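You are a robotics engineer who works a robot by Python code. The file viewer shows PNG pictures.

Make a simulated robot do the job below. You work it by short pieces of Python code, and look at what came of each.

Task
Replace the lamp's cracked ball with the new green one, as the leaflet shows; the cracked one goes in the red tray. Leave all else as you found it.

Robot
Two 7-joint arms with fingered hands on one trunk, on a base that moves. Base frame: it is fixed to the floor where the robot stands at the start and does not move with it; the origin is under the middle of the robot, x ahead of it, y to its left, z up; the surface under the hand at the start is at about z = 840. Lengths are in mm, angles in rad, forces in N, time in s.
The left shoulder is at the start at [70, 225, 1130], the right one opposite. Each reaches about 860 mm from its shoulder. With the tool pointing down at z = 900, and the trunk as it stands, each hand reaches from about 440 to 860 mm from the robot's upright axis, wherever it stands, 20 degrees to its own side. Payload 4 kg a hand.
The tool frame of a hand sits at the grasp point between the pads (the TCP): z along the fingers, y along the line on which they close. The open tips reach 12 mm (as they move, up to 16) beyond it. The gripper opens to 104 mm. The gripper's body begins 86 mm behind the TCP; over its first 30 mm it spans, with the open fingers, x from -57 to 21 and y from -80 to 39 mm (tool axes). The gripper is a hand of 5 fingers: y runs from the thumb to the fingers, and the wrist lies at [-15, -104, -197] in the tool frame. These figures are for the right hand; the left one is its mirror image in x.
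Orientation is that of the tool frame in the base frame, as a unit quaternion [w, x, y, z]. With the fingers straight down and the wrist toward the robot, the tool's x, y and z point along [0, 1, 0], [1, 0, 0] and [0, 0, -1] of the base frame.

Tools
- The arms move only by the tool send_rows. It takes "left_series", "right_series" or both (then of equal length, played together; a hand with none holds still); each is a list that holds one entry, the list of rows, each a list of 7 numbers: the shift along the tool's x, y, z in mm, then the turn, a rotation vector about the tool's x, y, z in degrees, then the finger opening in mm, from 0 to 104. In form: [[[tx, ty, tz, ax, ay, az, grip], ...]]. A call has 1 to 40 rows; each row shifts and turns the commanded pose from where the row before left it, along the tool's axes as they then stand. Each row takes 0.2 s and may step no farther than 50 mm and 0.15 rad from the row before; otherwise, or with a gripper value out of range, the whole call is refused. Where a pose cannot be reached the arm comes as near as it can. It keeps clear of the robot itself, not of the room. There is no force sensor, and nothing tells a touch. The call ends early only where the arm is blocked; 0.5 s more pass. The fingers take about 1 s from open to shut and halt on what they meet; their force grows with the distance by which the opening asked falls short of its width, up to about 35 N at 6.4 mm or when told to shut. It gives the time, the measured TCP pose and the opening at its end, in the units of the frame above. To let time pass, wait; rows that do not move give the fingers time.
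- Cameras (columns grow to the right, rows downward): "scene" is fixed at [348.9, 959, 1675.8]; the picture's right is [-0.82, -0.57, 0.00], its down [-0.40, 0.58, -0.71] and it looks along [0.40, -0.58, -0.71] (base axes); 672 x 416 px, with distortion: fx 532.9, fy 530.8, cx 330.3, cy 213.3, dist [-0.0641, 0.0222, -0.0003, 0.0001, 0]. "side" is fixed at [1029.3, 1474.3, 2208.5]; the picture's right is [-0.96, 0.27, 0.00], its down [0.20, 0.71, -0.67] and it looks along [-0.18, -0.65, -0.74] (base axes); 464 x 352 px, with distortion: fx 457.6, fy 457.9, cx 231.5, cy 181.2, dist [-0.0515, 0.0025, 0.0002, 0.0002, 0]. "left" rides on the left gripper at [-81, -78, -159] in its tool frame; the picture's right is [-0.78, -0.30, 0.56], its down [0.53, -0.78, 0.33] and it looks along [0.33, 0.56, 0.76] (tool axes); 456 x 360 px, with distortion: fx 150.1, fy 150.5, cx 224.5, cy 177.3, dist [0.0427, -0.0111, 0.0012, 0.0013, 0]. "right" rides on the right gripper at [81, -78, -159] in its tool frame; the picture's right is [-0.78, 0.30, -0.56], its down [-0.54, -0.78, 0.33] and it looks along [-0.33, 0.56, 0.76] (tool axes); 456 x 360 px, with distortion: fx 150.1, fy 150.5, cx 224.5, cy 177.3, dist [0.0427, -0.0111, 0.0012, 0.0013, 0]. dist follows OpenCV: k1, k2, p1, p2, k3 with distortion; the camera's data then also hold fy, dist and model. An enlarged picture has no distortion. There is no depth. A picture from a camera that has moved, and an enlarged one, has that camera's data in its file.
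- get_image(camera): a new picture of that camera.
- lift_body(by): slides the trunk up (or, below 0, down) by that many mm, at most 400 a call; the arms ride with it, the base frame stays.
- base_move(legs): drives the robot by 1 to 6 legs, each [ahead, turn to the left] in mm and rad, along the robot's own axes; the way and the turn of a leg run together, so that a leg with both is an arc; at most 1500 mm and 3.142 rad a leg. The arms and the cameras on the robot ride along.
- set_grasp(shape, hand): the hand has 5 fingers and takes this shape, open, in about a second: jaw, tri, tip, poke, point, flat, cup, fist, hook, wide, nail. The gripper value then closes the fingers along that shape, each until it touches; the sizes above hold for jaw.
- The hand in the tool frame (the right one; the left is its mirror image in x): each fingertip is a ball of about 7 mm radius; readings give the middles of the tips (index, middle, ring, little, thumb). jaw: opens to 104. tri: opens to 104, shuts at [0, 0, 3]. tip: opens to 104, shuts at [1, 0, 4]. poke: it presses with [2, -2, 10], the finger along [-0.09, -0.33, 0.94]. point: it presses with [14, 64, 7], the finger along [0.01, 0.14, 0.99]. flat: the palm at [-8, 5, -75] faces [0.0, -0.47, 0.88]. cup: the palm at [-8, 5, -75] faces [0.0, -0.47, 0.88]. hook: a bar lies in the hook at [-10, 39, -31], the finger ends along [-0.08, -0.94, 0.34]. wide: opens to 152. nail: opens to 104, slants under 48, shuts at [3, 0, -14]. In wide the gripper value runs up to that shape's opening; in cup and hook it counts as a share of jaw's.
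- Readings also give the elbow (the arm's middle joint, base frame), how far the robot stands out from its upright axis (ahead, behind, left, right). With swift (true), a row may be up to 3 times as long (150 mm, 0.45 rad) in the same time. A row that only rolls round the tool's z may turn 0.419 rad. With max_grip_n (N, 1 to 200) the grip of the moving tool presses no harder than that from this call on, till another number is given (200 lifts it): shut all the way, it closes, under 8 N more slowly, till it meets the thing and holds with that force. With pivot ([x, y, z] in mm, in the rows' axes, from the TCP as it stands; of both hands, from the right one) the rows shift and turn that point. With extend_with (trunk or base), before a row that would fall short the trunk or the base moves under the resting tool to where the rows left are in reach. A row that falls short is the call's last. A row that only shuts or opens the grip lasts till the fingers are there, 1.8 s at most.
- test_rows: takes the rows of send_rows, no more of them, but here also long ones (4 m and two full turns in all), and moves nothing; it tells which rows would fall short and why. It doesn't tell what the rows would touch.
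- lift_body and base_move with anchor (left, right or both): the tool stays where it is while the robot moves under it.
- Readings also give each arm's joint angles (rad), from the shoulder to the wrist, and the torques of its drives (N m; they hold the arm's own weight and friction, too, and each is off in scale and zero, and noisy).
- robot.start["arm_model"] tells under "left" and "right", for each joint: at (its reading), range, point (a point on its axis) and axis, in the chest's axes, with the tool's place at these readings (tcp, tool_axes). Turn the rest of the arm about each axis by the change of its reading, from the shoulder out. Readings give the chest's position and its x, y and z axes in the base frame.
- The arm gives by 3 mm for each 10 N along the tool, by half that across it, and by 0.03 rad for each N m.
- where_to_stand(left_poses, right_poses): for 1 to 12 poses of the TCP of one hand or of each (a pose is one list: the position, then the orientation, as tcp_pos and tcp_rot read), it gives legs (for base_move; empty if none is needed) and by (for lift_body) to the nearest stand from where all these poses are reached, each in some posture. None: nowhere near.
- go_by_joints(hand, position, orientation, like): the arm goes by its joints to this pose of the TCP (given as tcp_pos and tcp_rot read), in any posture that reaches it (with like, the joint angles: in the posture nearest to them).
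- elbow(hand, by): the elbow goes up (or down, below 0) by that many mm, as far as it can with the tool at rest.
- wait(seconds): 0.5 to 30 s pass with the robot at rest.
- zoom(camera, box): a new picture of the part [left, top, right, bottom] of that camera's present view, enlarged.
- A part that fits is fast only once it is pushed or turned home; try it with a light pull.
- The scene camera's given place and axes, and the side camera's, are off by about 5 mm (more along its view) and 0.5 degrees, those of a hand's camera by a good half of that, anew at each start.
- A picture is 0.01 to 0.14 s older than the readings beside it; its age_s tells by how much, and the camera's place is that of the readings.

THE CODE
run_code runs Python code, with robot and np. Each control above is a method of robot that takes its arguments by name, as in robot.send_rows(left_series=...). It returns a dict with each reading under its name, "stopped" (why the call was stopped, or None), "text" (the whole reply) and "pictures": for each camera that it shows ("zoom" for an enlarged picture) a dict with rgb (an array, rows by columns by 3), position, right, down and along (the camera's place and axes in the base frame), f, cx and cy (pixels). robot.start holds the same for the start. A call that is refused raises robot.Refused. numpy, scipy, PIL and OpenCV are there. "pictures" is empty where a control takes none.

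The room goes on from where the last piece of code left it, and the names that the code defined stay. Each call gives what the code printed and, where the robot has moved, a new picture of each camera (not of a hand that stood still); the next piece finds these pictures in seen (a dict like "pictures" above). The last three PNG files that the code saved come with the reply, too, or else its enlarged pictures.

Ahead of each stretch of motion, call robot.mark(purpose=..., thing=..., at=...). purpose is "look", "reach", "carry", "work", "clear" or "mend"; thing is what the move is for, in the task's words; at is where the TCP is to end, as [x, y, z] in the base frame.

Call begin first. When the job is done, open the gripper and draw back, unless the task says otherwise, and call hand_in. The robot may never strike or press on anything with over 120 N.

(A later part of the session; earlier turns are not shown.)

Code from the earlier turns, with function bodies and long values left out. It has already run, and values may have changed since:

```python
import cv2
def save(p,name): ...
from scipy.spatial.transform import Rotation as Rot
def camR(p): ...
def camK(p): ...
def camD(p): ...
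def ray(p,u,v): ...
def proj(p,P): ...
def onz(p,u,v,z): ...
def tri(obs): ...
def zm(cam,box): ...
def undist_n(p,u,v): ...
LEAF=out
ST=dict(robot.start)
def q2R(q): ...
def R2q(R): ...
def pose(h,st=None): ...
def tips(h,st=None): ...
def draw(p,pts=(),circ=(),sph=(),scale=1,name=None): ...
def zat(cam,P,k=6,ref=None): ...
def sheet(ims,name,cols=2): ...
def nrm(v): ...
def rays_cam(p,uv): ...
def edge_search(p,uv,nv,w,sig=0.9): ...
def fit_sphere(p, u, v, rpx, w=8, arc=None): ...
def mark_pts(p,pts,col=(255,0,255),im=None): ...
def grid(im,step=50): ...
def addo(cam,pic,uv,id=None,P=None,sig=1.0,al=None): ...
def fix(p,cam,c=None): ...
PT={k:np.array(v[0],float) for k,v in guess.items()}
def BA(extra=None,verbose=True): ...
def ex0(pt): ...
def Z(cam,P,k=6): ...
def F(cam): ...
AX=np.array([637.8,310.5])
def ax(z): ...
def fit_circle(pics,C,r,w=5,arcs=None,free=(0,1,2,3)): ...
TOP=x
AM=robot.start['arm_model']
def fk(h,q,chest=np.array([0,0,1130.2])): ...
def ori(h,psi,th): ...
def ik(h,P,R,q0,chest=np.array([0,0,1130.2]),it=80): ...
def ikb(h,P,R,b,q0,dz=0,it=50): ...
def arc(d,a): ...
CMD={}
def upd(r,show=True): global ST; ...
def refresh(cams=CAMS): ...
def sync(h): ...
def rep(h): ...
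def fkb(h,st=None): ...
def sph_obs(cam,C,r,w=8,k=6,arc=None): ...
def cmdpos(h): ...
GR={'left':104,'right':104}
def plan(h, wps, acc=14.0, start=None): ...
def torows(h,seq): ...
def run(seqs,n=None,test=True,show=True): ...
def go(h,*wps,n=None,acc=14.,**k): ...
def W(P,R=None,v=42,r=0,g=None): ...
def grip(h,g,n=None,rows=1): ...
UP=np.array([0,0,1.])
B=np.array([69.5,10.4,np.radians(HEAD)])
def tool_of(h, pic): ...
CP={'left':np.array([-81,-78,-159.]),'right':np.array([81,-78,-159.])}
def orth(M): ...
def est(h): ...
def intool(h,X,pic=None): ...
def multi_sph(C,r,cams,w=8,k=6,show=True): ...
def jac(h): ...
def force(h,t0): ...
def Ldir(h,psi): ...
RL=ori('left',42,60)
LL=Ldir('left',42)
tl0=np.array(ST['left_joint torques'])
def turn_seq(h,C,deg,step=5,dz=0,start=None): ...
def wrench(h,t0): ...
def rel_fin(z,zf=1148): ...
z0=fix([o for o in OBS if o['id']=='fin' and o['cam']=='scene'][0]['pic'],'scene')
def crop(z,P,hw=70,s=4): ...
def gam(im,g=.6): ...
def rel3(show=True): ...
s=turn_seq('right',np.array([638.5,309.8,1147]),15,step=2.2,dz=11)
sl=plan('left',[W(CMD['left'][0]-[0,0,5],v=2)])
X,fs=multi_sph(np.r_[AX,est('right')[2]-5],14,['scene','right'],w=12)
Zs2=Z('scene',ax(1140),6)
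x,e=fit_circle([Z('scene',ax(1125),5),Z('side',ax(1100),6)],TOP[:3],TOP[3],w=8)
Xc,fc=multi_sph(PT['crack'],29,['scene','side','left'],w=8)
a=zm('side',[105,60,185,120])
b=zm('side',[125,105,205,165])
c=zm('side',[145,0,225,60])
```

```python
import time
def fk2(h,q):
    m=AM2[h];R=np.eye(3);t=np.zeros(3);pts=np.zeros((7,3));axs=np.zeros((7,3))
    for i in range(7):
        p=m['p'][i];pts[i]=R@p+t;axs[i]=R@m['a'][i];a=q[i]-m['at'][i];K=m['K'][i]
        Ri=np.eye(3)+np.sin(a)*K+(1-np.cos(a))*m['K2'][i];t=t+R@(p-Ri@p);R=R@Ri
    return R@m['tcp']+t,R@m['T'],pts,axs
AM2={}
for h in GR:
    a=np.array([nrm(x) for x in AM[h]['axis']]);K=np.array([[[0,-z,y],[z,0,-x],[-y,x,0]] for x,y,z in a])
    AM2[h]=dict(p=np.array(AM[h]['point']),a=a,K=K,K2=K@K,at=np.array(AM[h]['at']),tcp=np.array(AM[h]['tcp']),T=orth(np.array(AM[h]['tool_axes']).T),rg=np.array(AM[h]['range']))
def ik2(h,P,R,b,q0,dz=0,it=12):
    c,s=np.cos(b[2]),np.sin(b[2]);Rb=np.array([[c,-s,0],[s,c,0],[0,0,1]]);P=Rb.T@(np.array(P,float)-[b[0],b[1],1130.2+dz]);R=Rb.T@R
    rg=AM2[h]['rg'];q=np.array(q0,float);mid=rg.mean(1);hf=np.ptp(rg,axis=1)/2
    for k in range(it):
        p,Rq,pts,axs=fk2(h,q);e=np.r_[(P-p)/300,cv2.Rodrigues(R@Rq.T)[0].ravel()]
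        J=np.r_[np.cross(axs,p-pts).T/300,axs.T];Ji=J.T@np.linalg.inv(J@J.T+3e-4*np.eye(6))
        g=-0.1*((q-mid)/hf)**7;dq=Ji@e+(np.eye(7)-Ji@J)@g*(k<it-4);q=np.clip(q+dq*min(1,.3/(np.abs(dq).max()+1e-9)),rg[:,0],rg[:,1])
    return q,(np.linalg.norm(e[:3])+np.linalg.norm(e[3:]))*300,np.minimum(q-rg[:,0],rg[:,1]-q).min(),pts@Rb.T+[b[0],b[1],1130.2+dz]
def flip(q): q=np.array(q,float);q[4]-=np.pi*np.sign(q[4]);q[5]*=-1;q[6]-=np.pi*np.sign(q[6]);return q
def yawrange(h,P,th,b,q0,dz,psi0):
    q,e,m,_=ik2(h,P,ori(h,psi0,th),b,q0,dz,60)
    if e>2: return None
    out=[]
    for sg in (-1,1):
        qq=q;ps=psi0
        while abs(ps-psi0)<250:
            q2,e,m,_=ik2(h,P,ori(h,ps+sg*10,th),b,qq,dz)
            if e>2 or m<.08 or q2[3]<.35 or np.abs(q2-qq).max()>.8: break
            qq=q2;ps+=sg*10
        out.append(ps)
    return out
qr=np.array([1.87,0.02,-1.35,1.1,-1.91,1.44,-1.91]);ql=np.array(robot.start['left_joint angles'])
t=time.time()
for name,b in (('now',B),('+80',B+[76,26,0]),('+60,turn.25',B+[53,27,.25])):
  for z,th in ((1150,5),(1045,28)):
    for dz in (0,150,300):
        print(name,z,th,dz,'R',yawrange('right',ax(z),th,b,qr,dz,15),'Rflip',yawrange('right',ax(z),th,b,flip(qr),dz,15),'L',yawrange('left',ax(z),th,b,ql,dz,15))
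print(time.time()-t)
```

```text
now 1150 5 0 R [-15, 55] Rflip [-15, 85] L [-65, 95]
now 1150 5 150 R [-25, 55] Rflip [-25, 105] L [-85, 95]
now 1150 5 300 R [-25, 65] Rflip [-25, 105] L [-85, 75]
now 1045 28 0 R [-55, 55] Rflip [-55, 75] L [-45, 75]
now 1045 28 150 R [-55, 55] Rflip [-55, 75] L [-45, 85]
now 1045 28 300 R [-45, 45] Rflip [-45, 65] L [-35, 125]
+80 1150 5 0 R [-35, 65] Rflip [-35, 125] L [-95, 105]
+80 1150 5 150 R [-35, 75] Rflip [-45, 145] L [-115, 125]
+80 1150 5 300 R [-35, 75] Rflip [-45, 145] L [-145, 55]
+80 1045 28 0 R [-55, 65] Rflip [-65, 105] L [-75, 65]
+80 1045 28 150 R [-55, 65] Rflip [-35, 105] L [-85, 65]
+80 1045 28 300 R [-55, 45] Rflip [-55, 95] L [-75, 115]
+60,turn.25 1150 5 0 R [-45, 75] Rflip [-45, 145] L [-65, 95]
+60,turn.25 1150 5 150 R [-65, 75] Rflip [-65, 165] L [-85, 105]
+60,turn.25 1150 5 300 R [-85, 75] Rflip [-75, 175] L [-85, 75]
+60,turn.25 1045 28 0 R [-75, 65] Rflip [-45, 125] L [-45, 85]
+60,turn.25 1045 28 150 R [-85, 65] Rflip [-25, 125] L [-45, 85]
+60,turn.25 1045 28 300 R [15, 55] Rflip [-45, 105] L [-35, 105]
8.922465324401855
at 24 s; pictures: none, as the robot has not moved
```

```python
AX=np.array([639.5,308.4])
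def gpose(h,C,psi,th,off=(0,0,3.5)):
    R=ori(h,psi,th);return np.array(C,float)-R@np.array(off,float),R
for th in (8,12,15):print(th,yawrange('right',ax(1150),th,B,qr,0,15))
TH=12
wp=[W(CMD['right'][0]+[0,0,6],g=44,r=3,v=8)]+[W(*gpose('right',ax(z),ps,TH,(0,.5,3.5)),r=15) for z,ps in ((1172,45),(1160,20),(1149,0),(1147,-20))]
s=plan('right',wp);print(len(s),robot.test_rows(right_series=[torows('right',s)])['text'][:200])
s=[(*CMD['right'],44)]+s
robot.mark(purpose='mend',thing="lamp's top knob",at=list(s[-1][0]))
run({'right':s,'left':plan('left',[W(CMD['left'][0]+[1.5,-2,8],v=3)])})
refresh()
print(force('left',tl0),est('right')-CMD['right'][0],ST['right_fingertips'])
X,fs=multi_sph(ax(1147.3),14,['scene','right'],w=8);print(X,intool('right',fs[1]['X']))
print(rel3(False),rel_fin(Z('scene',ax(1140),6)))
sheet([f['im'] for f in fs],'s1.png')
```

```text
8 [-15, 55]
12 [-25, 55]
15 [-25, 55]
14 every row is in reach
right fingertips at the last pose, as now bent (base frame): [[648.0, 315.0, 1148.0], [638.0, 298.0, 1146.0], [620.0, 276.0, 1202.0], [614.0, 265.0, 1205.0], [636.0, 309.0, 1148.
right t=27.6 P[ 638.3  309.6 1148.7] open 43.1 err [-0.48  1.71 -1.72] rot [ 0.25 -0.18  0.25] q [ 1.99 -0.21 -1.53  0.82 -1.91  1.7  -1.45] chest z 1128.9
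left t=27.6 P[636.5 309.1 903.1] open 44.7 err [-0.79 -0.96  5.3 ] rot [-0.21 -0.67 -0.05] q [ 0.41  0.37 -0.34  1.83  0.52 -0.9   1.25] chest z 1128.9
(array([-2.67,  2.03, -5.05]), array([ 0.01,  0.17, -0.12, -0.04,  0.17,  0.26,  0.12])) [-0.08  1.37 -1.71] [[9.1, 29.2, 4.8], [-8.6, 29.1, 5.3], [-25.4, -7.1, -54.8], [-36.2, -10.0, -62.4], [0.1, -30.1, 3.3]]
  scene 106 [ 640.15  307.01 1146.59] res [-0.09 -0.05  0.01]
  right 114 [ 640.73  309.53 1146.98] res [1.04 0.68 0.08]
[ 639.14  309.51 1148.56] [0.48 1.63 1.72]
[ 0.56 -0.46 11.47] (array([ 639.66,  308.1 , 1135.67,   56.16]), array([-0.01, -0.01, 11.75]), np.float64(13.988238154336534), 99)
at 28 s; pictures: scene, right, side, s1.png
```

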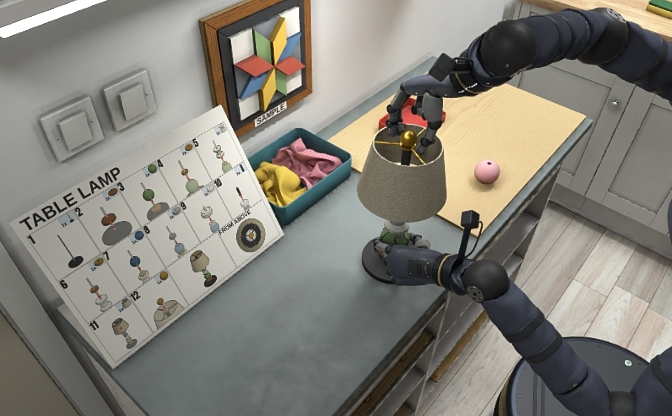

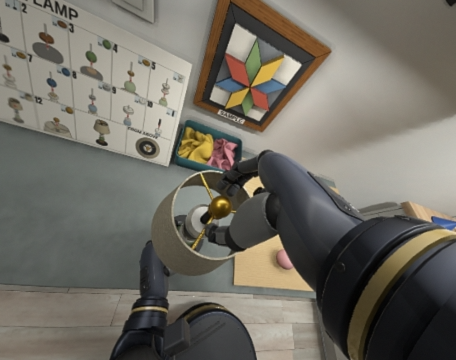

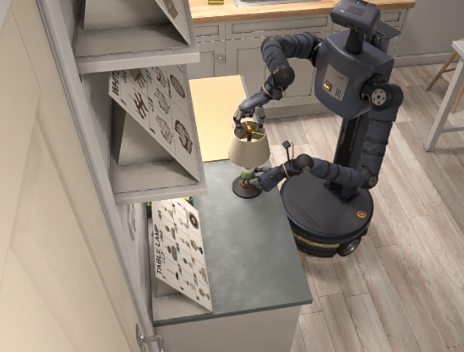

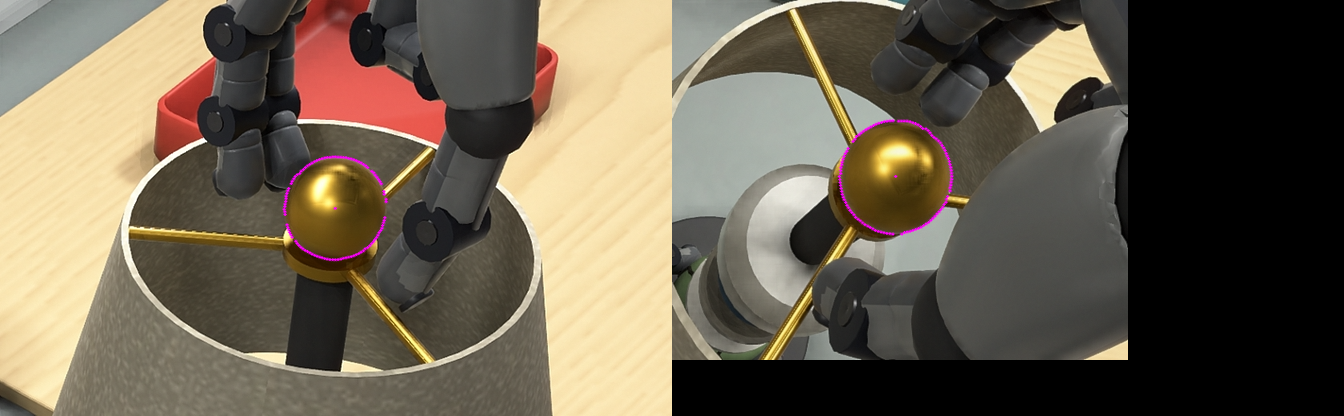

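```python
def turn_smooth(h,C,deg,dz=0,start=None,g=None,vmax=8.0,acc=4.):
    P,R=start or CMD[h];g=GR[h] if g is None else g;A=abs(deg);n=2
    while True:
        w=np.minimum(np.minimum((np.arange(n)+1)*acc,(n-np.arange(n))*acc),vmax)
        if w.sum()>=A:break
        n+=1
    f=np.cumsum(w)/w.sum();out=[]
    for x in f:
        Q=Rot.from_euler('z',deg*x,degrees=True).as_matrix();out.append((C+Q@(P-C)+UP*dz*x,Q@R,g))
    return out
robot.mark(purpose='work',thing="lamp's top knob",at=list(CMD['right'][0]))
s=[(*CMD['right'],0)]+turn_smooth('right',ax(1147),76,dz=.5,g=0)
run({'right':s},n=15)
refresh()
print(force('left',tl0),est('right')-CMD['right'][0],ST['right_fingertips'],ST['right_joint torques'])
Zs3=Z('scene',ax(1140),6)
print(rel3(),rel_fin(Zs3))
sheet([crop(z,ax(1140),80,4) for z in (Zs2,Zs3)],'s1.png')
```

```text
right t=31.5 P[ 638.4  309.4 1148.4] open 17.6 err [-1.42  1.82 -2.52] rot [ 0.12 -0.15 -0.05] q [ 1.83  0.04 -1.29  0.88 -1.52  1.28 -2.84] chest z 1130.0
(array([-2.17,  2.12, -4.68]), array([ 0.07,  0.21, -0.18, -0.04,  0.15,  0.17,  0.1 ])) [-1.63  1.5  -2.43] [[8.8, 15.1, 3.8], [-9.4, 14.5, 2.9], [-25.2, -3.2, -65.8], [-38.3, -5.3, -71.0], [0.6, -18.1, 2.9]] [22.88, 0.98, 7.59, -1.72, -0.37, -1.38, -0.22]
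('scene', array([ 638.86,  309.29, 1136.15]), array([ 0.51, -0.21,  0.54]), 75)
('side', array([ 637.23,  303.27, 1130.03]), array([ 0.49, -1.74,  1.74]), 69)
('right', array([ 637.23,  311.1 , 1134.97]), array([ 0.36, -0.54,  0.05]), 83)
[ 0.41 -0.63 12.15] (array([ 639.12,  308.71, 1135.67,   56.17]), array([ 0.34,  0.15, 12.49]), np.float64(14.028253551367342), 74)
at 32 s; pictures: scene, right, side, s1.png
```

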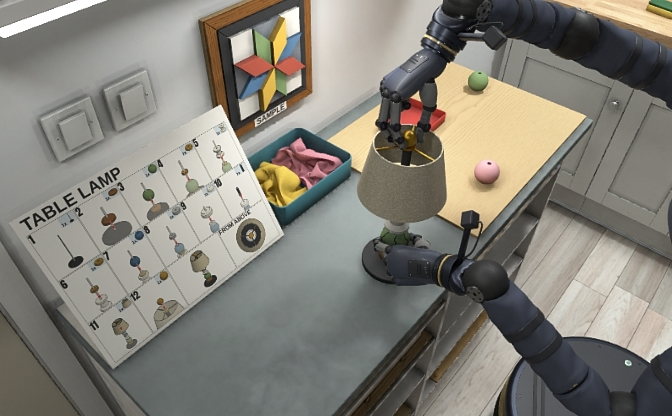

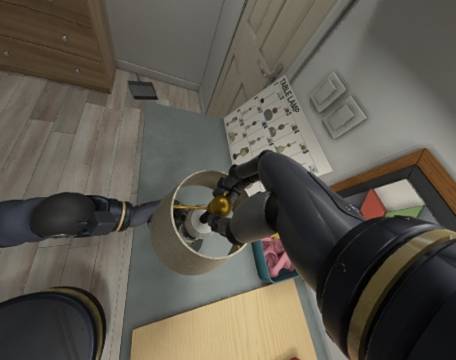

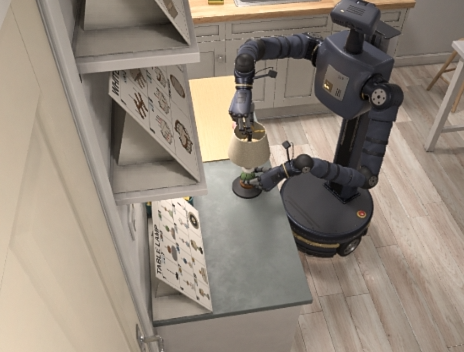

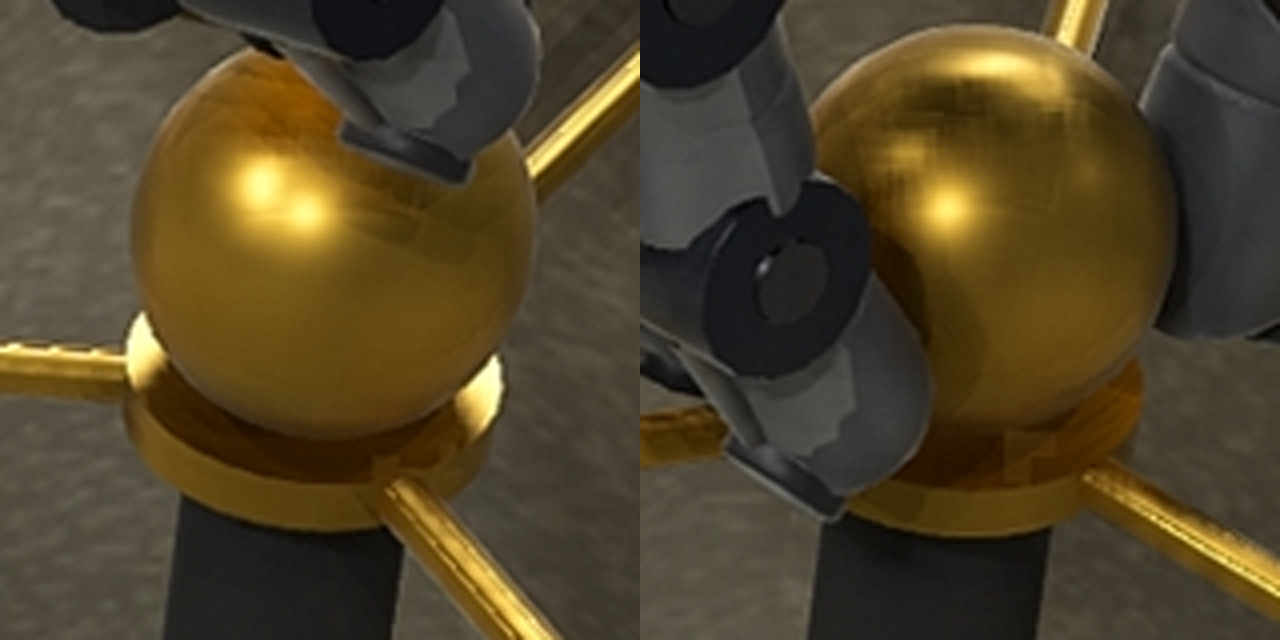

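```python
for d,a,dz in ((60,.25,150),(60,.25,220),(40,.3,200),(75,.3,200)):
    ar=arc(d,a);c,s_=np.cos(B[2]),np.sin(B[2]);b=B+[c*ar[0]-s_*ar[1],s_*ar[0]+c*ar[1],a]
    print(d,a,dz,b,'fin',yawrange('right',ax(1150),10,b,qr,dz,15),'nut',yawrange('right',ax(1045),27,b,qr,dz,15))
    for h,P,ps,th,q0 in (('left',ax(905),42,60,ST['left_joint angles']),('left',ax(905),20,60,ST['left_joint angles']),('right',[830,-125,885],-20,35,qr),('right',[760,-387,874],-40,35,qr),('right',[680,60,850],0,30,qr),('right',[700,-280,850],-30,30,qr),('right',ax(1270),10,10,qr),('right',ax(905),10,35,qr),('left',[700,600,940],30,0,ql),('left',ax(1270),20,0,ql)):
        q,e,m,pts=ik2(h,P,ori(h,ps,th),b,q0,dz,60);print('   ',h,np.round(P),round(e),round(m,2),q[3].round(2),pts[3].round())
```

```text
60 0.25 150 [123.33  36.55   0.58] fin [-75, 75] nut [-85, 65]
    left [640. 308. 905.] 0 0.61 1.52 [132. 378. 979.]
    left [640. 308. 905.] 0 0.71 1.26 [ 171.  438. 1023.]
    right [ 830 -125  885] 3 0.0 1.65 [ 487. -378. 1201.]
    right [ 760 -387  874] 0 0.09 1.52 [ 323. -425. 1169.]
    right [680  60 850] 54 0.0 1.98 [ 449. -329. 1074.]
    right [ 700 -280  850] 0 0.03 1.83 [ 267. -395. 1110.]
    right [ 640.  308. 1270.] 0 0.49 1.64 [ 595.  -63. 1431.]
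    right [640. 308. 905.] 24 0.0 1.76 [ 612. -123. 1158.]
    left [700 600 940] 0 0.36 0.39 [ 319.  440. 1178.]
    left [ 640.  308. 1270.] 0 0.45 1.41 [ 306.  467. 1363.]
60 0.25 220 [123.33  36.55   0.58] fin [-85, 75] nut [-95, 65]
    left [640. 308. 905.] 0 0.61 1.28 [ 138.  379. 1051.]
    left [640. 308. 905.] 0 0.61 1.0 [ 185.  408. 1081.]
    right [ 830 -125  885] 0 0.21 1.46 [ 433. -343. 1149.]
    right [ 760 -387  874] 6 0.0 1.31 [ 318. -380. 1154.]
    right [680  60 850] 41 0.0 1.77 [ 366. -274. 1068.]
    right [ 700 -280  850] 416 0.0 1.85 [ 495. -383. 1323.]
    right [ 640.  308. 1270.] 0 0.53 1.74 [ 611.  -62. 1463.]
    right [640. 308. 905.] 89 0.0 1.59 [ 600. -105. 1202.]
    left [700 600 940] 33 0.01 0.05 [ 311.  437. 1226.]
    left [ 640.  308. 1270.] 0 0.46 1.52 [ 309.  478. 1377.]
40 0.3 200 [104.9   28.7    0.63] fin [-75, 75] nut [-95, 65]
    left [640. 308. 905.] 0 0.56 1.22 [ 136.  375. 1043.]
    left [640. 308. 905.] 0 0.52 0.89 [ 185.  395. 1076.]
    right [ 830 -125  885] 0 0.2 1.48 [ 444. -353. 1160.]
    right [ 760 -387  874] 0 0.01 1.34 [ 322. -397. 1165.]
    right [680  60 850] 38 0.0 1.8 [ 387. -292. 1069.]
    right [ 700 -280  850] 13 0.0 1.66 [ 266. -368. 1123.]
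    right [ 640.  308. 1270.] 0 0.52 1.69 [ 599.  -64. 1447.]
    right [640. 308. 905.] 65 0.0 1.62 [ 588. -117. 1181.]
    left [700 600 940] 72 0.0 0.03 [ 288.  420. 1210.]
    left [ 640.  308. 1270.] 0 0.48 1.34 [ 292.  450. 1367.]
75 0.3 200 [135.87  44.72   0.63] fin [-85, 75] nut [-95, 65]
    left [640. 308. 905.] 0 0.58 1.37 [ 134.  377. 1027.]
    left [640. 308. 905.] 0 0.62 1.1 [ 179.  424. 1064.]
    right [ 830 -125  885] 31 0.0 1.58 [ 476. -362. 1203.]
    right [ 760 -387  874] 2 0.0 1.38 [ 339. -398. 1195.]
    right [680  60 850] 105 0.0 1.91 [ 437. -314. 1108.]
    right [ 700 -280  850] 3 0.0 1.7 [ 276. -365. 1144.]
    right [ 640.  308. 1270.] 0 0.49 1.82 [ 627.  -58. 1458.]
    right [640. 308. 905.] 94 0.0 1.74 [ 627. -103. 1196.]
    left [700 600 940] 38 0.22 0.26 [ 350.  402. 1242.]
    left [ 640.  308. 1270.] 0 0.47 1.5 [ 309.  480. 1380.]
at 32 s; pictures: none, as the robot has not moved
```

```python
qf=np.array([1.2,0.6,-0.6,1.6,1.0,-1.5,1.0])
def stand(d,a):
    ar=arc(d,a if a else 1e-6);c,s_=np.cos(B[2]),np.sin(B[2]);return B+[c*ar[0]-s_*ar[1],s_*ar[0]+c*ar[1],a]
for d,a,dz in ((60,.25,100),(60,.25,170),(60,.1,120),(85,.15,150)):
    b=stand(d,a)
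    print(d,a,dz,b,'fin',yawrange('right',ax(1150),10,b,flip(qr),dz,15),yawrange('right',ax(1150),10,b,qf,dz,15),'nut',yawrange('right',ax(1045),27,b,flip(qr),dz,15),yawrange('right',ax(1045),27,b,qf,dz,15))
    for h,P,ps,th,q0 in (('right',[830,-125,885],-20,35,qf),('right',[760,-387,874],-40,35,qf),('right',[680,60,850],0,30,qf),('right',[700,-280,850],-30,30,qf),('right',ax(1270),10,10,qf),('right',ax(905),10,35,qf)):
        q,e,m,pts=ik2(h,P,ori(h,ps,th),b,q0,dz,60);print('   ',h,np.round(P),round(e),round(m,2),q,pts[3].round())
```

```text
60 0.25 100 [123.33  36.55   0.58] fin [-65, 145] [-65, 145] nut [-25, 125] [-15, 125]
    right [ 830 -125  885] 0 0.69 [-0.46  1.37  0.01  1.76  0.5  -0.5   1.91] [ 473. -391. 1164.]
    right [ 760 -387  874] 0 0.33 [ 1.57  2.04 -2.23  1.63  0.31 -0.18  2.23] [ 356. -440. 1218.]
    right [680  60 850] 0 0.41 [-0.03  1.03 -0.45  2.1   0.25 -0.9   1.68] [ 467. -340. 1051.]
    right [ 700 -280  850] 0 0.27 [ 1.49  2.02 -2.3   1.95 -0.08 -0.41  2.48] [ 361. -440. 1227.]
    right [ 640.  308. 1270.] 0 0.37 [ 2.08  0.39 -1.54  1.54  1.39 -1.64  1.57] [ 592.  -55. 1382.]
    right [640. 308. 905.] 0 0.66 [ 0.57  0.47 -0.85  1.86  0.22 -1.18  1.57] [ 525. -133.  985.]
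60 0.25 170 [123.33  36.55   0.58] fin [-75, 155] [-75, 155] nut [-25, 125] [-15, 125]
    right [ 830 -125  885] 0 0.9 [-0.25  1.13 -0.14  1.6   0.45 -0.47  1.7 ] [ 453. -372. 1156.]
    right [ 760 -387  874] 43 0.0 [ 2.    2.07 -2.57  1.47  0.17 -0.15  2.21] [ 358. -431. 1224.]
    right [680  60 850] 0 0.59 [-0.08  0.89 -0.48  1.92  0.12 -0.76  1.65] [ 443. -323. 1085.]
    right [ 700 -280  850] 81 0.0 [ 1.63  1.83 -2.57  1.79 -0.55 -0.49  3.  ] [ 420. -423. 1279.]
    right [ 640.  308. 1270.] 0 0.38 [ 1.91  0.43 -1.51  1.67  1.24 -1.63  1.66] [ 613.  -56. 1404.]
    right [640. 308. 905.] 0 0.8 [ 0.46  0.42 -0.83  1.71  0.11 -1.    1.55] [ 495. -136. 1031.]
60 0.1 120 [125.26  32.49   0.43] fin [-65, 135] [-55, 135] nut [-35, 105] [-15, 105]
    right [ 830 -125  885] 0 0.86 [ 0.13  1.05 -0.33  1.65  0.59 -0.68  1.46] [ 437. -383. 1083.]
    right [ 760 -387  874] 0 0.27 [ 1.55  1.76 -2.3   1.6  -0.05 -0.25  2.67] [ 376. -460. 1238.]
    right [680  60 850] 0 0.55 [ 0.2   0.81 -0.63  1.97  0.26 -0.93  1.49] [ 434. -328. 1022.]
    right [ 700 -280  850] 0 0.13 [ 0.67  1.67 -1.61  1.91 -0.28 -0.52  2.87] [ 411. -448. 1260.]
    right [ 640.  308. 1270.] 0 0.39 [ 1.97  0.19 -1.44  1.42  1.29 -1.62  1.51] [ 574.  -56. 1379.]
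    right [640. 308. 905.] 0 0.69 [ 0.64  0.29 -0.96  1.68  0.2  -1.1   1.51] [ 497. -132.  999.]
85 0.15 150 [147.64  43.64   0.48] fin [-75, 155] [-75, 155] nut [-25, 125] [-15, 125]
    right [ 830 -125  885] 0 0.82 [-0.11  1.11 -0.23  1.69  0.48 -0.56  1.63] [ 450. -384. 1128.]
    right [ 760 -387  874] 12 0.0 [ 1.92  1.97 -2.57  1.57  0.09 -0.2   2.33] [ 361. -447. 1224.]
    right [680  60 850] 0 0.52 [ 0.02  0.85 -0.57  1.99  0.15 -0.85  1.58] [ 443. -329. 1056.]
    right [ 700 -280  850] 12 0.0 [ 1.33  1.73 -2.36  1.87 -0.51 -0.53  3.  ] [ 429. -434. 1276.]
    right [ 640.  308. 1270.] 0 0.4 [ 1.97  0.29 -1.51  1.62  1.31 -1.61  1.67] [ 611.  -57. 1408.]
    right [640. 308. 905.] 0 0.75 [ 0.51  0.35 -0.93  1.75  0.11 -1.07  1.55] [ 505. -136. 1011.]
at 32 s; pictures: none, as the robot has not moved
```

```python
robot.mark(purpose='clear',thing="lamp's top knob",at=list(CMD['right'][0]+[0,0,20]))
sl=plan('left',[W(CMD['left'][0]+[0,0,5],v=5)]);sl=sl+[(*sl[-1][:2],84)]*2+plan('left',[W(sl[-1][0]+LL*10,v=6,g=84)],start=sl[-1][:2])
sr=[(*CMD['right'],44)]*2+plan('right',[W(CMD['right'][0]+[0,0,22],v=10,g=44)])
run({'left':sl,'right':sr})
robot.mark(purpose='reach',thing="lamp's top knob",at=[639.5,308.4,1230])
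r=upd(robot.lift_body(by=130,anchor='left'));print(r['stopped'],r['left_tcp_pos'],r['right_tcp_pos'],r['chest position'])
r=upd(robot.base_move(legs=[[70,0.17]],anchor='left'));print(r['text'])
```

```text
left t=33.9 P[630.7 316.1 902.8] open 84.2 err [ 0.1  -1.39 -0.  ] rot [-0.14 -0.03 -0.2 ] q [ 0.4   0.39 -0.32  1.85  0.54 -0.91  1.25] chest z 1129.4
right t=33.9 P[ 640.2  308.6 1171. ] open 44.1 err [ 0.38  1.02 -1.92] rot [ 0.12 -0.15 -0.05] q [ 1.87  0.01 -1.28  0.81 -1.5   1.32 -2.87] chest z 1129.4
None [630.2, 314.9, 901.7] [640.8, 307.5, 1300.3] [69.5, 10.7, 1260.2]
time: 39.1
left_tcp_pos: [629.5, 317.7, 902.1]
left_tcp_rot: [0.457, 0.35, 0.792, -0.203]
left_opening: 84.2
left_shape: tip
left_fingertips: [[0.1, 49.1, 3.9], [7.5, -3.6, -48.0], [25.4, -7.9, -55.1], [35.8, -8.4, -62.1], [0.6, -50.1, 3.5]]
left_joint angles: [0.215, 0.272, -0.503, 1.7, 0.494, -0.6, 1.079]
left_joint torques: [8.85, 0.41, 1.9, 6.5, 0.07, 0.74, -0.08]
left_elbow: [125.1, 382.6, 950.5]
right_tcp_pos: [645.3, 430.4, 1300.6]
right_tcp_rot: [-0.102, 0.208, 0.973, 0.022]
right_opening: 44.1
right_shape: tri
right_fingertips: [[9.0, 28.9, 3.8], [-9.2, 29.7, 4.3], [-24.9, -6.9, -54.8], [-35.2, -7.8, -61.7], [-0.4, -30.5, 2.9]]
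right_joint angles: [1.876, 0.009, -1.281, 0.803, -1.496, 1.316, -2.873]
right_joint torques: [22.08, -0.11, 6.41, -1.02, 0.03, -0.99, -0.13]
right_elbow: [568.1, 40.1, 1366.8]
trunk travel left (down, up): [-755.0, 185.0]
robot x, y, heading: [133.4, 42.8, 0.502]
stands out: [702.0, 270.0, 376.0, 308.0]
chest position: [133.5, 39.3, 1259.9]
chest axes: [[0.8771, 0.4803, 0.0], [-0.4803, 0.8771, -0.0001], [-0.0001, 0.0001, 1.0]]
at 39 s; pictures: scene, right, left, side
```

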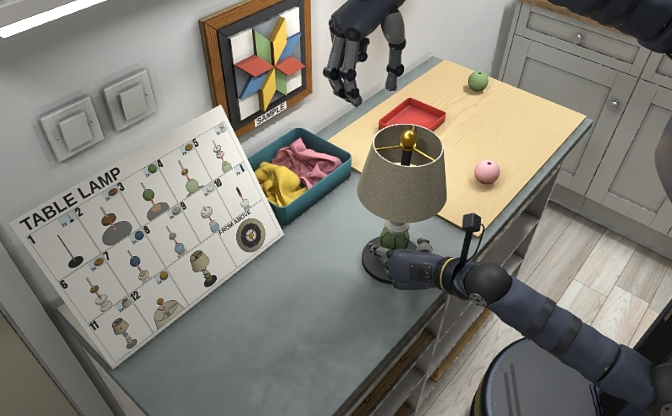

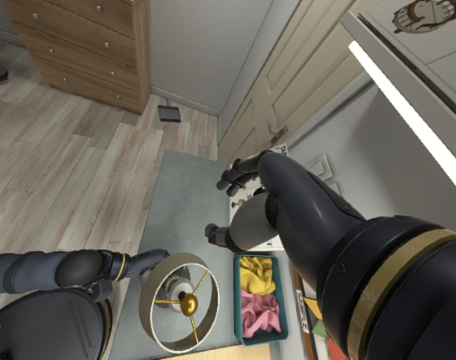

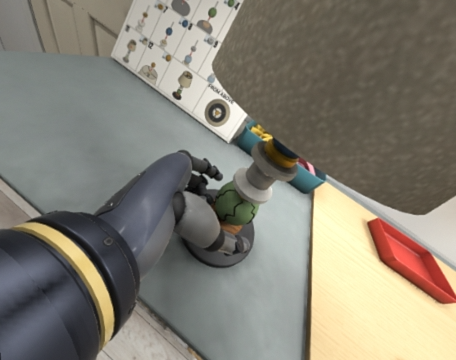

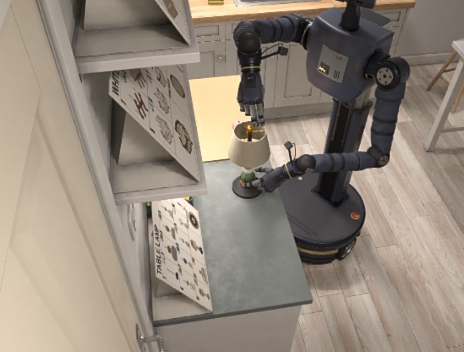

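```python
refresh()
B=np.array([133.5,39.3,np.arctan2(0.4803,0.8771)]);DZ=130
for h in GR: CMD.pop(h);CMD[h]=(cmdpos(h),pose(h)[1]);rep(h)
def plane(p,a,b):
    o,d1=ray(p,*a);o,d2=ray(p,*b);n=nrm(np.cross(d1,d2));return n,n@o
n1,c1=plane(F('right'),(352,46),(452,175));n2,c2=plane(F('scene'),(0,33),(110,0))
for y in (300,500,700): print('light bar',np.linalg.solve(np.array([n1,n2,[0,1,0]]),[c1,c2,y]))
print(yawrange('right',ax(1150),10,B,qf,DZ,15),yawrange('right',ax(1150),5,B,qf,DZ,15),yawrange('right',ax(1045),27,B,flip(qr),DZ,15))
q0=np.array(ST['right_joint angles'])
Rb=Rot.from_euler('z',B[2]).as_matrix();Cb=np.array([B[0],B[1],1260.])
for ps in (-60,-20,30):
    P1,R1=gpose('right',ax(1235),ps,10)
    q1,e,m,_=ik2('right',P1,R1,B,flip(qr),DZ,80);print(ps,q1,e,m)
    for f in np.linspace(0,1,9):
        p,R,pts,_=fk2('right',q0+(q1-q0)*f);print('  ',(Rb@p+Cb).round(),(Rb@(p+R@CP['right'])+Cb).round(),(Rb@pts[3]+Cb).round())
```

```text
left t=39.1 P[629.5 317.7 902.1] open 84.2 err [-0.04 -0.14 -1.14] rot [0. 0. 0.] q [ 0.21  0.27 -0.5   1.7   0.49 -0.6   1.08] chest z 1259.9
right t=39.1 P[ 645.3  430.4 1300.6] open 44.1 err [ 0.23  0.39 -0.48] rot [0. 0. 0.] q [ 1.88  0.01 -1.28  0.8  -1.5   1.32 -2.87] chest z 1259.9
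light bar [ 771.67  300.   1439.44]
light bar [ 834.79  500.   1434.94]
light bar [ 897.9   700.   1430.45]
[-65, 145] [-65, 155] [-25, 125]
-60 [ 2.22 -0.18 -2.11  1.01  1.94 -1.89  2.5 ] 7.007589214756787e-11 0.11751800953056035
   [ 644.  430. 1302.] [ 570.  377. 1474.] [ 570.   40. 1365.]
   [ 561.  515. 1389.] [ 591.  407. 1548.] [ 562.   45. 1376.]
   [ 547.  555. 1494.] [ 655.  404. 1555.] [ 553.   50. 1387.]
   [ 606.  562. 1548.] [ 684.  399. 1477.] [ 544.   54. 1398.]
   [ 683.  548. 1519.] [ 631.  408. 1394.] [ 535.   57. 1409.]
   [ 726.  515. 1434.] [ 555.  438. 1381.] [ 526.   61. 1419.]
   [ 724.  465. 1341.] [ 544.  472. 1415.] [ 516.   63. 1429.]
   [ 692.  396. 1271.] [ 599.  466. 1427.] [ 506.   66. 1438.]
   [ 639.  308. 1238.] [ 645.  402. 1409.] [ 496.   68. 1447.]
-20 [ 2.21  0.11 -1.88  1.45  1.59 -1.63  2.12] 1.1258963880859508e-12 0.3723543003974088
   [ 644.  430. 1302.] [ 570.  377. 1474.] [ 570.   40. 1365.]
   [ 561.  500. 1389.] [ 582.  394. 1551.] [ 568.   35. 1376.]
   [ 529.  528. 1493.] [ 636.  385. 1572.] [ 566.   29. 1388.]
   [ 563.  531. 1560.] [ 673.  377. 1513.] [ 564.   23. 1399.]
   [ 628.  522. 1553.] [ 639.  374. 1427.] [ 561.   17. 1410.]
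   [ 678.  501. 1483.] [ 559.  380. 1388.] [ 558.   10. 1421.]
   [ 690.  461. 1387.] [ 507.  398. 1406.] [ 555.    3. 1432.]
   [ 673.  397. 1299.] [ 527.  411. 1427.] [ 551.   -4. 1442.]
   [ 639.  308. 1238.] [ 584.  384. 1409.] [ 547.  -12. 1452.]
30 [ 1.91  0.42 -1.49  1.64  1.34 -1.4   1.3 ] 3.2908658512975183e-13 0.6083178439710586
   [ 644.  430. 1302.] [ 570.  377. 1474.] [ 570.   40. 1365.]
   [ 575.  484. 1381.] [ 590.  377. 1543.] [ 578.   25. 1366.]
   [ 549.  498. 1484.] [ 649.  356. 1571.] [ 585.   10. 1367.]
   [ 584.  486. 1560.] [ 703.  335. 1531.] [ 592.   -6. 1367.]
   [ 653.  467. 1573.] [ 704.  325. 1449.] [ 598.  -22. 1367.]
   [ 712.  447. 1516.] [ 644.  318. 1387.] [ 603.  -38. 1367.]
   [ 729.  419. 1418.] [ 570.  313. 1379.] [ 608.  -54. 1367.]
   [ 698.  375. 1317.] [ 535.  314. 1403.] [ 611.  -71. 1366.]
   [ 640.  308. 1238.] [ 546.  314. 1409.] [ 614.  -88. 1365.]
at 39 s; pictures: scene, side
```

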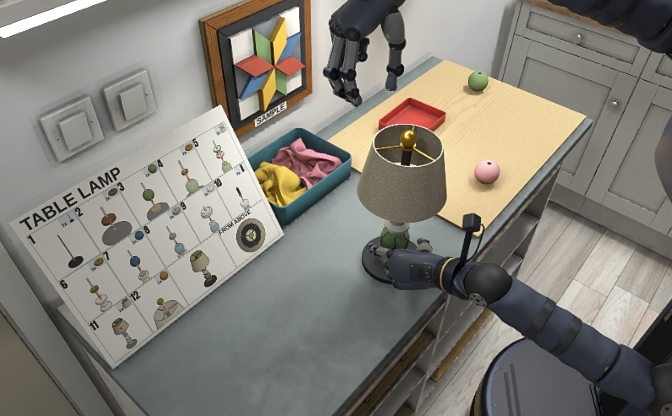

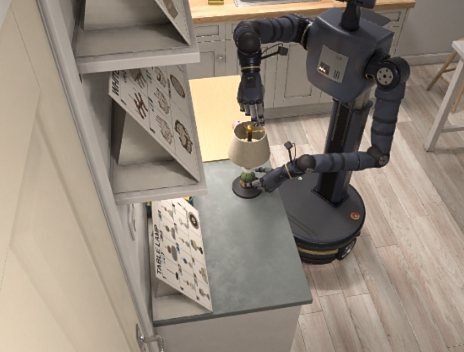

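```python
P1,R1=gpose('right',[625,300,1275],-50,8)
q1,e,m,_=ik2('right',P1,R1,B,flip(qr),DZ,80);print(q1,e,m)
robot.mark(purpose='reach',thing="lamp's top knob",at=list(P1))
try:
    r=upd(robot.go_by_joints(hand='right',position=[float(x) for x in P1],orientation=[float(x) for x in R2q(R1)],like=[float(x) for x in q1]));print(r['text'])
    CMD['right']=(P1,R1);rep('right');print(cmdpos('right'))
except robot.Refused as ex: print('refused',ex)
```

```text
[ 2.33 -0.13 -2.08  1.1   1.95 -1.87  2.34] 3.8464362346409896e-11 0.14160044228072666
time: 45.5
left_tcp_pos: [629.6, 317.9, 902.2]
left_tcp_rot: [0.457, 0.35, 0.792, -0.203]
left_opening: 84.2
left_shape: tip
left_fingertips: [[0.1, 49.1, 3.9], [7.5, -3.6, -48.0], [25.4, -7.9, -55.1], [35.8, -8.4, -62.1], [0.6, -50.1, 3.5]]
left_joint angles: [0.216, 0.272, -0.503, 1.702, 0.494, -0.602, 1.08]
left_joint torques: [8.88, -0.29, 1.63, 6.22, 0.05, 0.77, -0.12]
left_elbow: [123.5, 382.1, 947.5]
right_tcp_pos: [623.5, 299.0, 1278.3]
right_tcp_rot: [-0.024, 0.937, 0.343, 0.065]
right_opening: 44.1
right_shape: tri
right_fingertips: [[9.0, 28.9, 3.8], [-9.2, 29.7, 4.3], [-24.9, -6.9, -54.8], [-35.2, -7.8, -61.7], [-0.4, -30.5, 2.9]]
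right_joint angles: [2.203, -0.073, -1.847, 1.101, 1.733, -2.012, 2.382]
right_joint torques: [18.03, 2.18, 5.6, -4.69, -0.6, -0.66, -0.19]
right_elbow: [514.8, 42.8, 1449.2]
trunk travel left (down, up): [-755.0, 185.0]
robot x, y, heading: [133.4, 42.8, 0.502]
stands out: [627.0, 270.0, 376.0, 308.0]
chest position: [133.7, 39.1, 1258.0]
chest axes: [[0.8771, 0.4803, -0.0002], [-0.4803, 0.8771, -0.0002], [0.0001, 0.0002, 1.0]]
right t=45.5 P[ 623.5  299.  1278.3] open 44.1 err [-1.13 -0.69 -0.17] rot [-0.02  0.06  0.21] q [ 2.2  -0.07 -1.85  1.1   1.73 -2.01  2.38] chest z 1258.0
[ 624.74  299.67 1278.39]
at 46 s; pictures: scene, right, side
```

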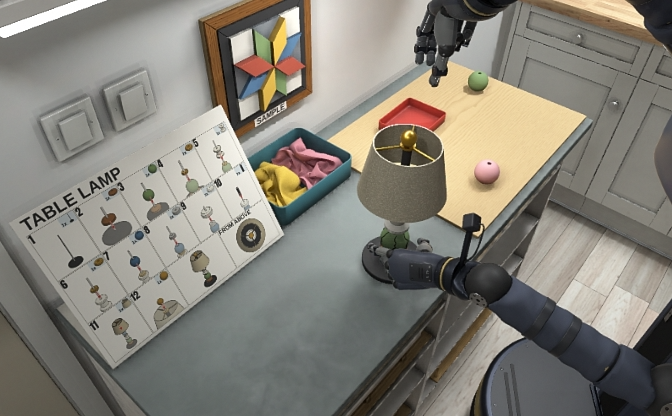

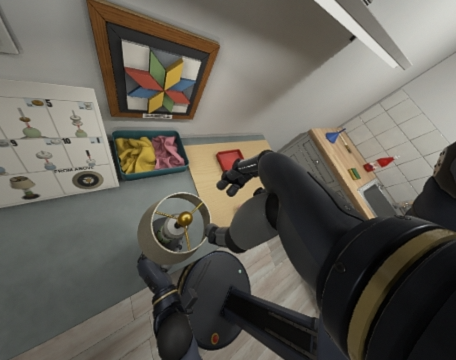

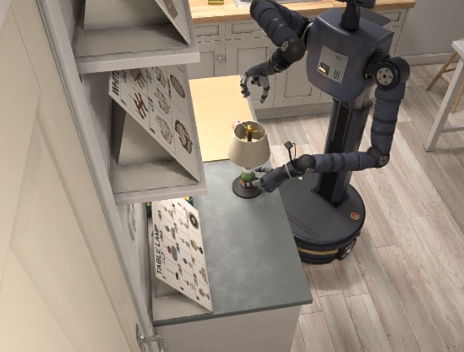

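```python
refresh()
X,fs=multi_sph(ax(1148),14,['scene','side','right'],w=8);print(X,rel_fin(Z('scene',ax(1140),6)))
def test(h,seq):
    t=robot.test_rows(**{h+'_series':[torows(h,seq)]})['text'];return t.split('\n')[0][:330]
for th in (6,10):
  for p0,p1 in ((-50,130),(-60,140),(-70,150)):
    P,R=gpose('right',ax(1148),p0,th,(0,0,3.5))
    s=[(P,R,44)]+turn_smooth('right',ax(1148),p1-p0,start=(P,R),vmax=20,acc=20)
    s+=turn_smooth('right',ax(1148),p0-p1,start=s[-1][:2],vmax=20,acc=20)
    print(th,p0,p1,len(s),test('right',s))
```

```text
scene 105 [ 640.14  307.26 1146.98] res [-0.06 -0.11  0.1 ]
  side 111 [ 635.08  294.09 1134.31] res [ 0.06  0.17 -0.21]
  right 114 [ 640.46  308.2  1145.23] res [ 0.52  0.57 -0.13]
[ 639.8   308.28 1147.62] (array([ 639.15,  308.64, 1135.67,   56.18]), array([ 0.24,  0.11, 12.47]), np.float64(13.993894000849263), 102)
6 -50 130 19 every row is in reach
6 -60 140 21 every row is in reach
6 -70 150 23 every row is in reach
10 -50 130 19 every row is in reach
10 -60 140 21 every row is in reach
10 -70 150 23 every row is in reach
at 46 s; pictures: scene, side, 267_zoom.png, 268_zoom.png, 269_zoom.png
```

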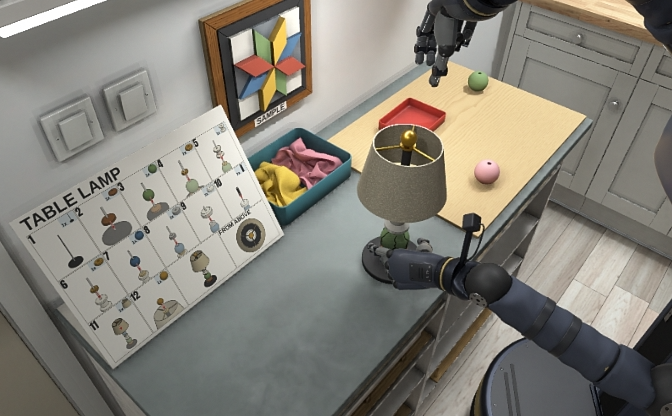

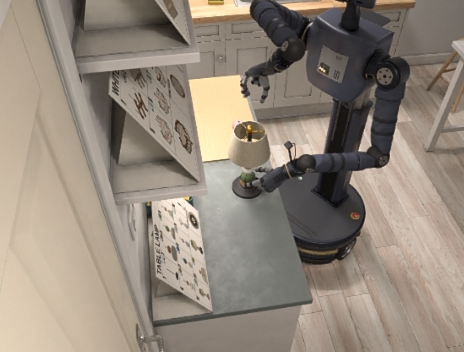

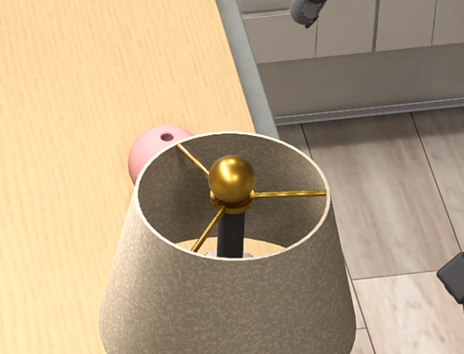

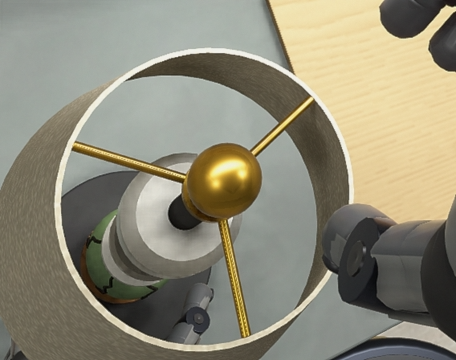

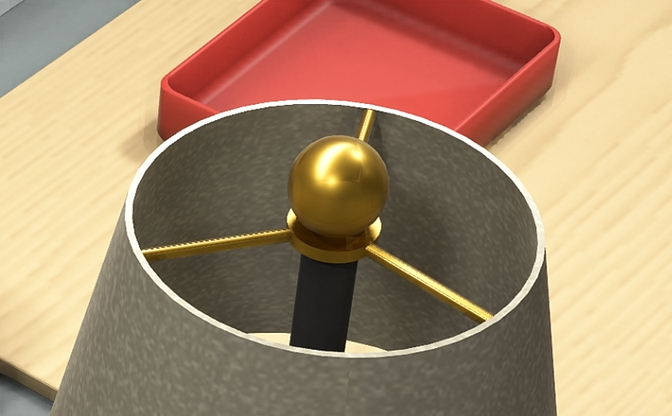

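```python
AX=np.array([639.8,308.3])
for th in (0,):
  for p0,p1 in ((-50,140),(-58,145),(-65,150)):
    P,R=gpose('right',ax(1148),p0,th,(0,0,3.5))
    s=[(P,R,44)]+turn_smooth('right',ax(1148),p1-p0,start=(P,R),vmax=20,acc=20)
    s+=turn_smooth('right',ax(1148),p0-p1,start=s[-1][:2],vmax=20,acc=20)
    print(th,p0,p1,len(s),test('right',s))
P,R=gpose('right',ax(1149),-50,0,(0,0,3.5))
sr=plan('right',[W(P+UP*45,R,r=25),W(P,R,v=16)])
gl=ax(906)-RL@[0,-0.6,3.2]-np.array([1,0,0])
sl=plan('left',[W(gl,RL,v=8)]);
robot.mark(purpose='reach',thing="lamp's top knob",at=list(P))
run({'right':sr,'left':sl})
refresh()
print(est('right')-CMD['right'][0],est('left')-CMD['left'][0])
X,fs=multi_sph(ax(1147.6),14,['scene','right'],w=8);print(X,intool('right',fs[1]['X']))
Xc,fc=multi_sph(ax(903.7),29,['left'],w=8);print(Xc,intool('left',Xc))
sheet([f['im'] for f in fs+fc],'s1.png',3)
```

```text
0 -50 140 21 every row is in reach
0 -58 145 23 every row is in reach
0 -65 150 23 every row is in reach
right t=47.4 P[ 638.7  306.  1153. ] open 44.1 err [-1.1 -2.3  0.5] rot [0.   0.   0.13] q [ 1.9  -0.08 -1.8   1.08  1.57 -2.01  2.4 ] chest z 1257.5
left t=47.4 P[636.9 311.6 906.8] open 84.2 err [-0.49  0.84 -0.8 ] rot [-0.07  0.06  0.26] q [ 0.23  0.24 -0.5   1.7   0.47 -0.62  1.09] chest z 1257.5
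[-1.08 -1.98  0.26] [-0.83  1.06 -1.44]
  scene 67 [ 636.39  315.02 1153.24] res [-0.03  0.02 -0.03]
  right 92 [ 640.2   308.27 1149.1 ] res [ 0.34 -0.38  0.23]
[ 639.73  307.59 1147.29] [ 1.46 -0.29  4.3 ]
  left 49 [638.46 308.93 903.  ] res [ 0. -0.  0.]
[638.46 308.93 903.  ] [-0.2  -0.19  5.32]
at 47 s; pictures: scene, right, left, side
```

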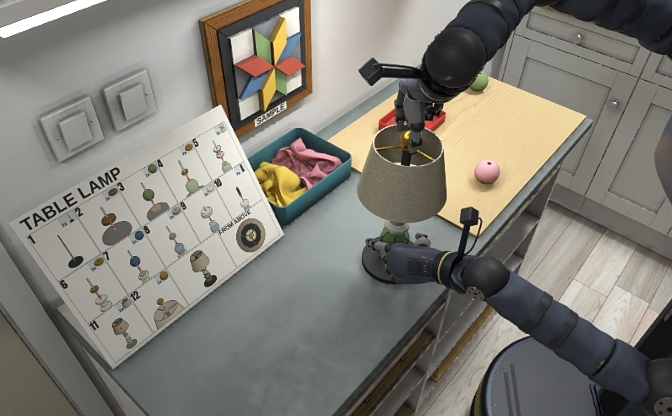

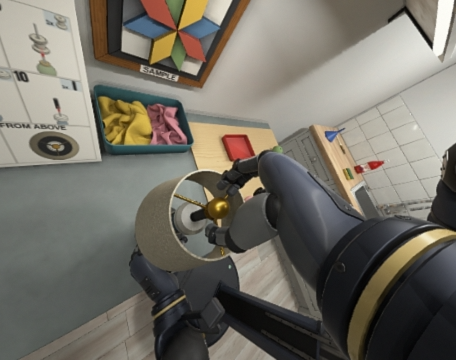

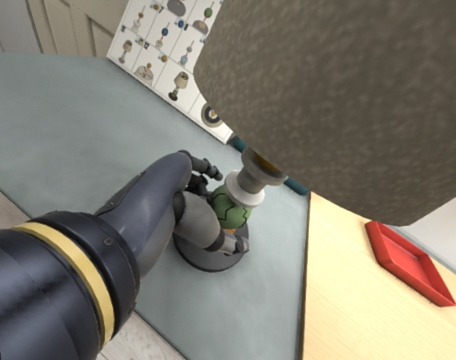

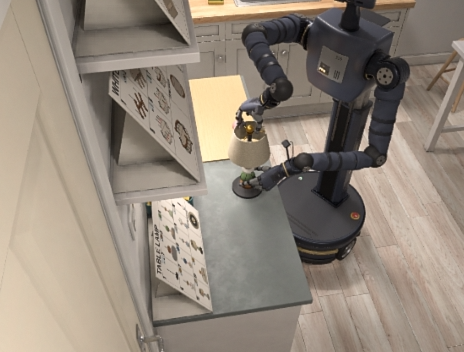

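```python
robot.mark(purpose='work',thing="lamp's top knob",at=[639.8,308.3,1151])
Pk=np.array([640.1,308.8,1151.0])
run({'left':[(*CMD['left'],0)],'right':[(Pk,CMD['right'][1],44)]},n=20,show=False)
tl0=np.array(ST['left_joint torques'])
run({'left':plan('left',[W(CMD['left'][0]-[0,0,6],v=3)])},show=False)
s=[(*CMD['right'],0)]+turn_smooth('right',Pk,195,dz=.55,g=0)
print(len(s))
run({'right':s},n=12)
TURN=121+195
refresh()
print(force('left',tl0),est('right')-CMD['right'][0],ST['right_fingertips'])
X,fs=multi_sph(ax(1148.2),14,['scene','right'],w=8);print(X,intool('right',fs[1]['X']))
Zs4=Z('scene',ax(1140),6)
print(rel3(),rel_fin(Zs4))
sheet([crop(z,ax(1140),80,4) for z in (Zs3,Zs4)],'s1.png')
```

```text
27
right t=56.3 P[ 639.6  308.9 1151. ] open 19.4 err [-0.5   0.1  -0.55] rot [ 0.31 -0.1   0.18] q [ 1.63  0.24 -1.38  0.98  2.13 -1.57 -1.23] chest z 1261.9
(array([-3.53,  0.17, -2.89]), array([ 0.1 ,  0.12, -0.12, -0.02,  0.08,  0.02, -0.  ])) [-0.47 -0.59 -0.24] [[8.7, 15.6, 3.8], [-9.5, 15.4, 4.2], [-24.7, -3.7, -65.4], [-37.6, -4.4, -70.1], [1.2, -19.2, 2.4]]
  scene 56 [ 643.64  299.91 1141.66] res [0.1  0.02 0.03]
  right 94 [ 638.33  309.16 1146.22] res [-1.3  -0.36 -0.11]
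[ 639.84  308.15 1148.31] [-0.06  2.44  4.47]
('scene', array([ 638.9 ,  309.3 , 1136.19]), array([ 0.67, -0.47,  0.95]), 54)
('side', array([ 637.39,  303.7 , 1130.47]), array([ 1.1 , -0.61,  0.27]), 62)
('right', array([ 637.89,  308.92, 1135.32]), array([ 0.36, -0.33, -0.26]), 94)
[ 0.68 -0.85 12.22] (array([ 639.19,  308.66, 1135.67,   56.17]), array([ 0.33,  0.15, 13.08]), np.float64(13.945047094627096), 55)
at 56 s; pictures: scene, right, left, side, s1.png
```

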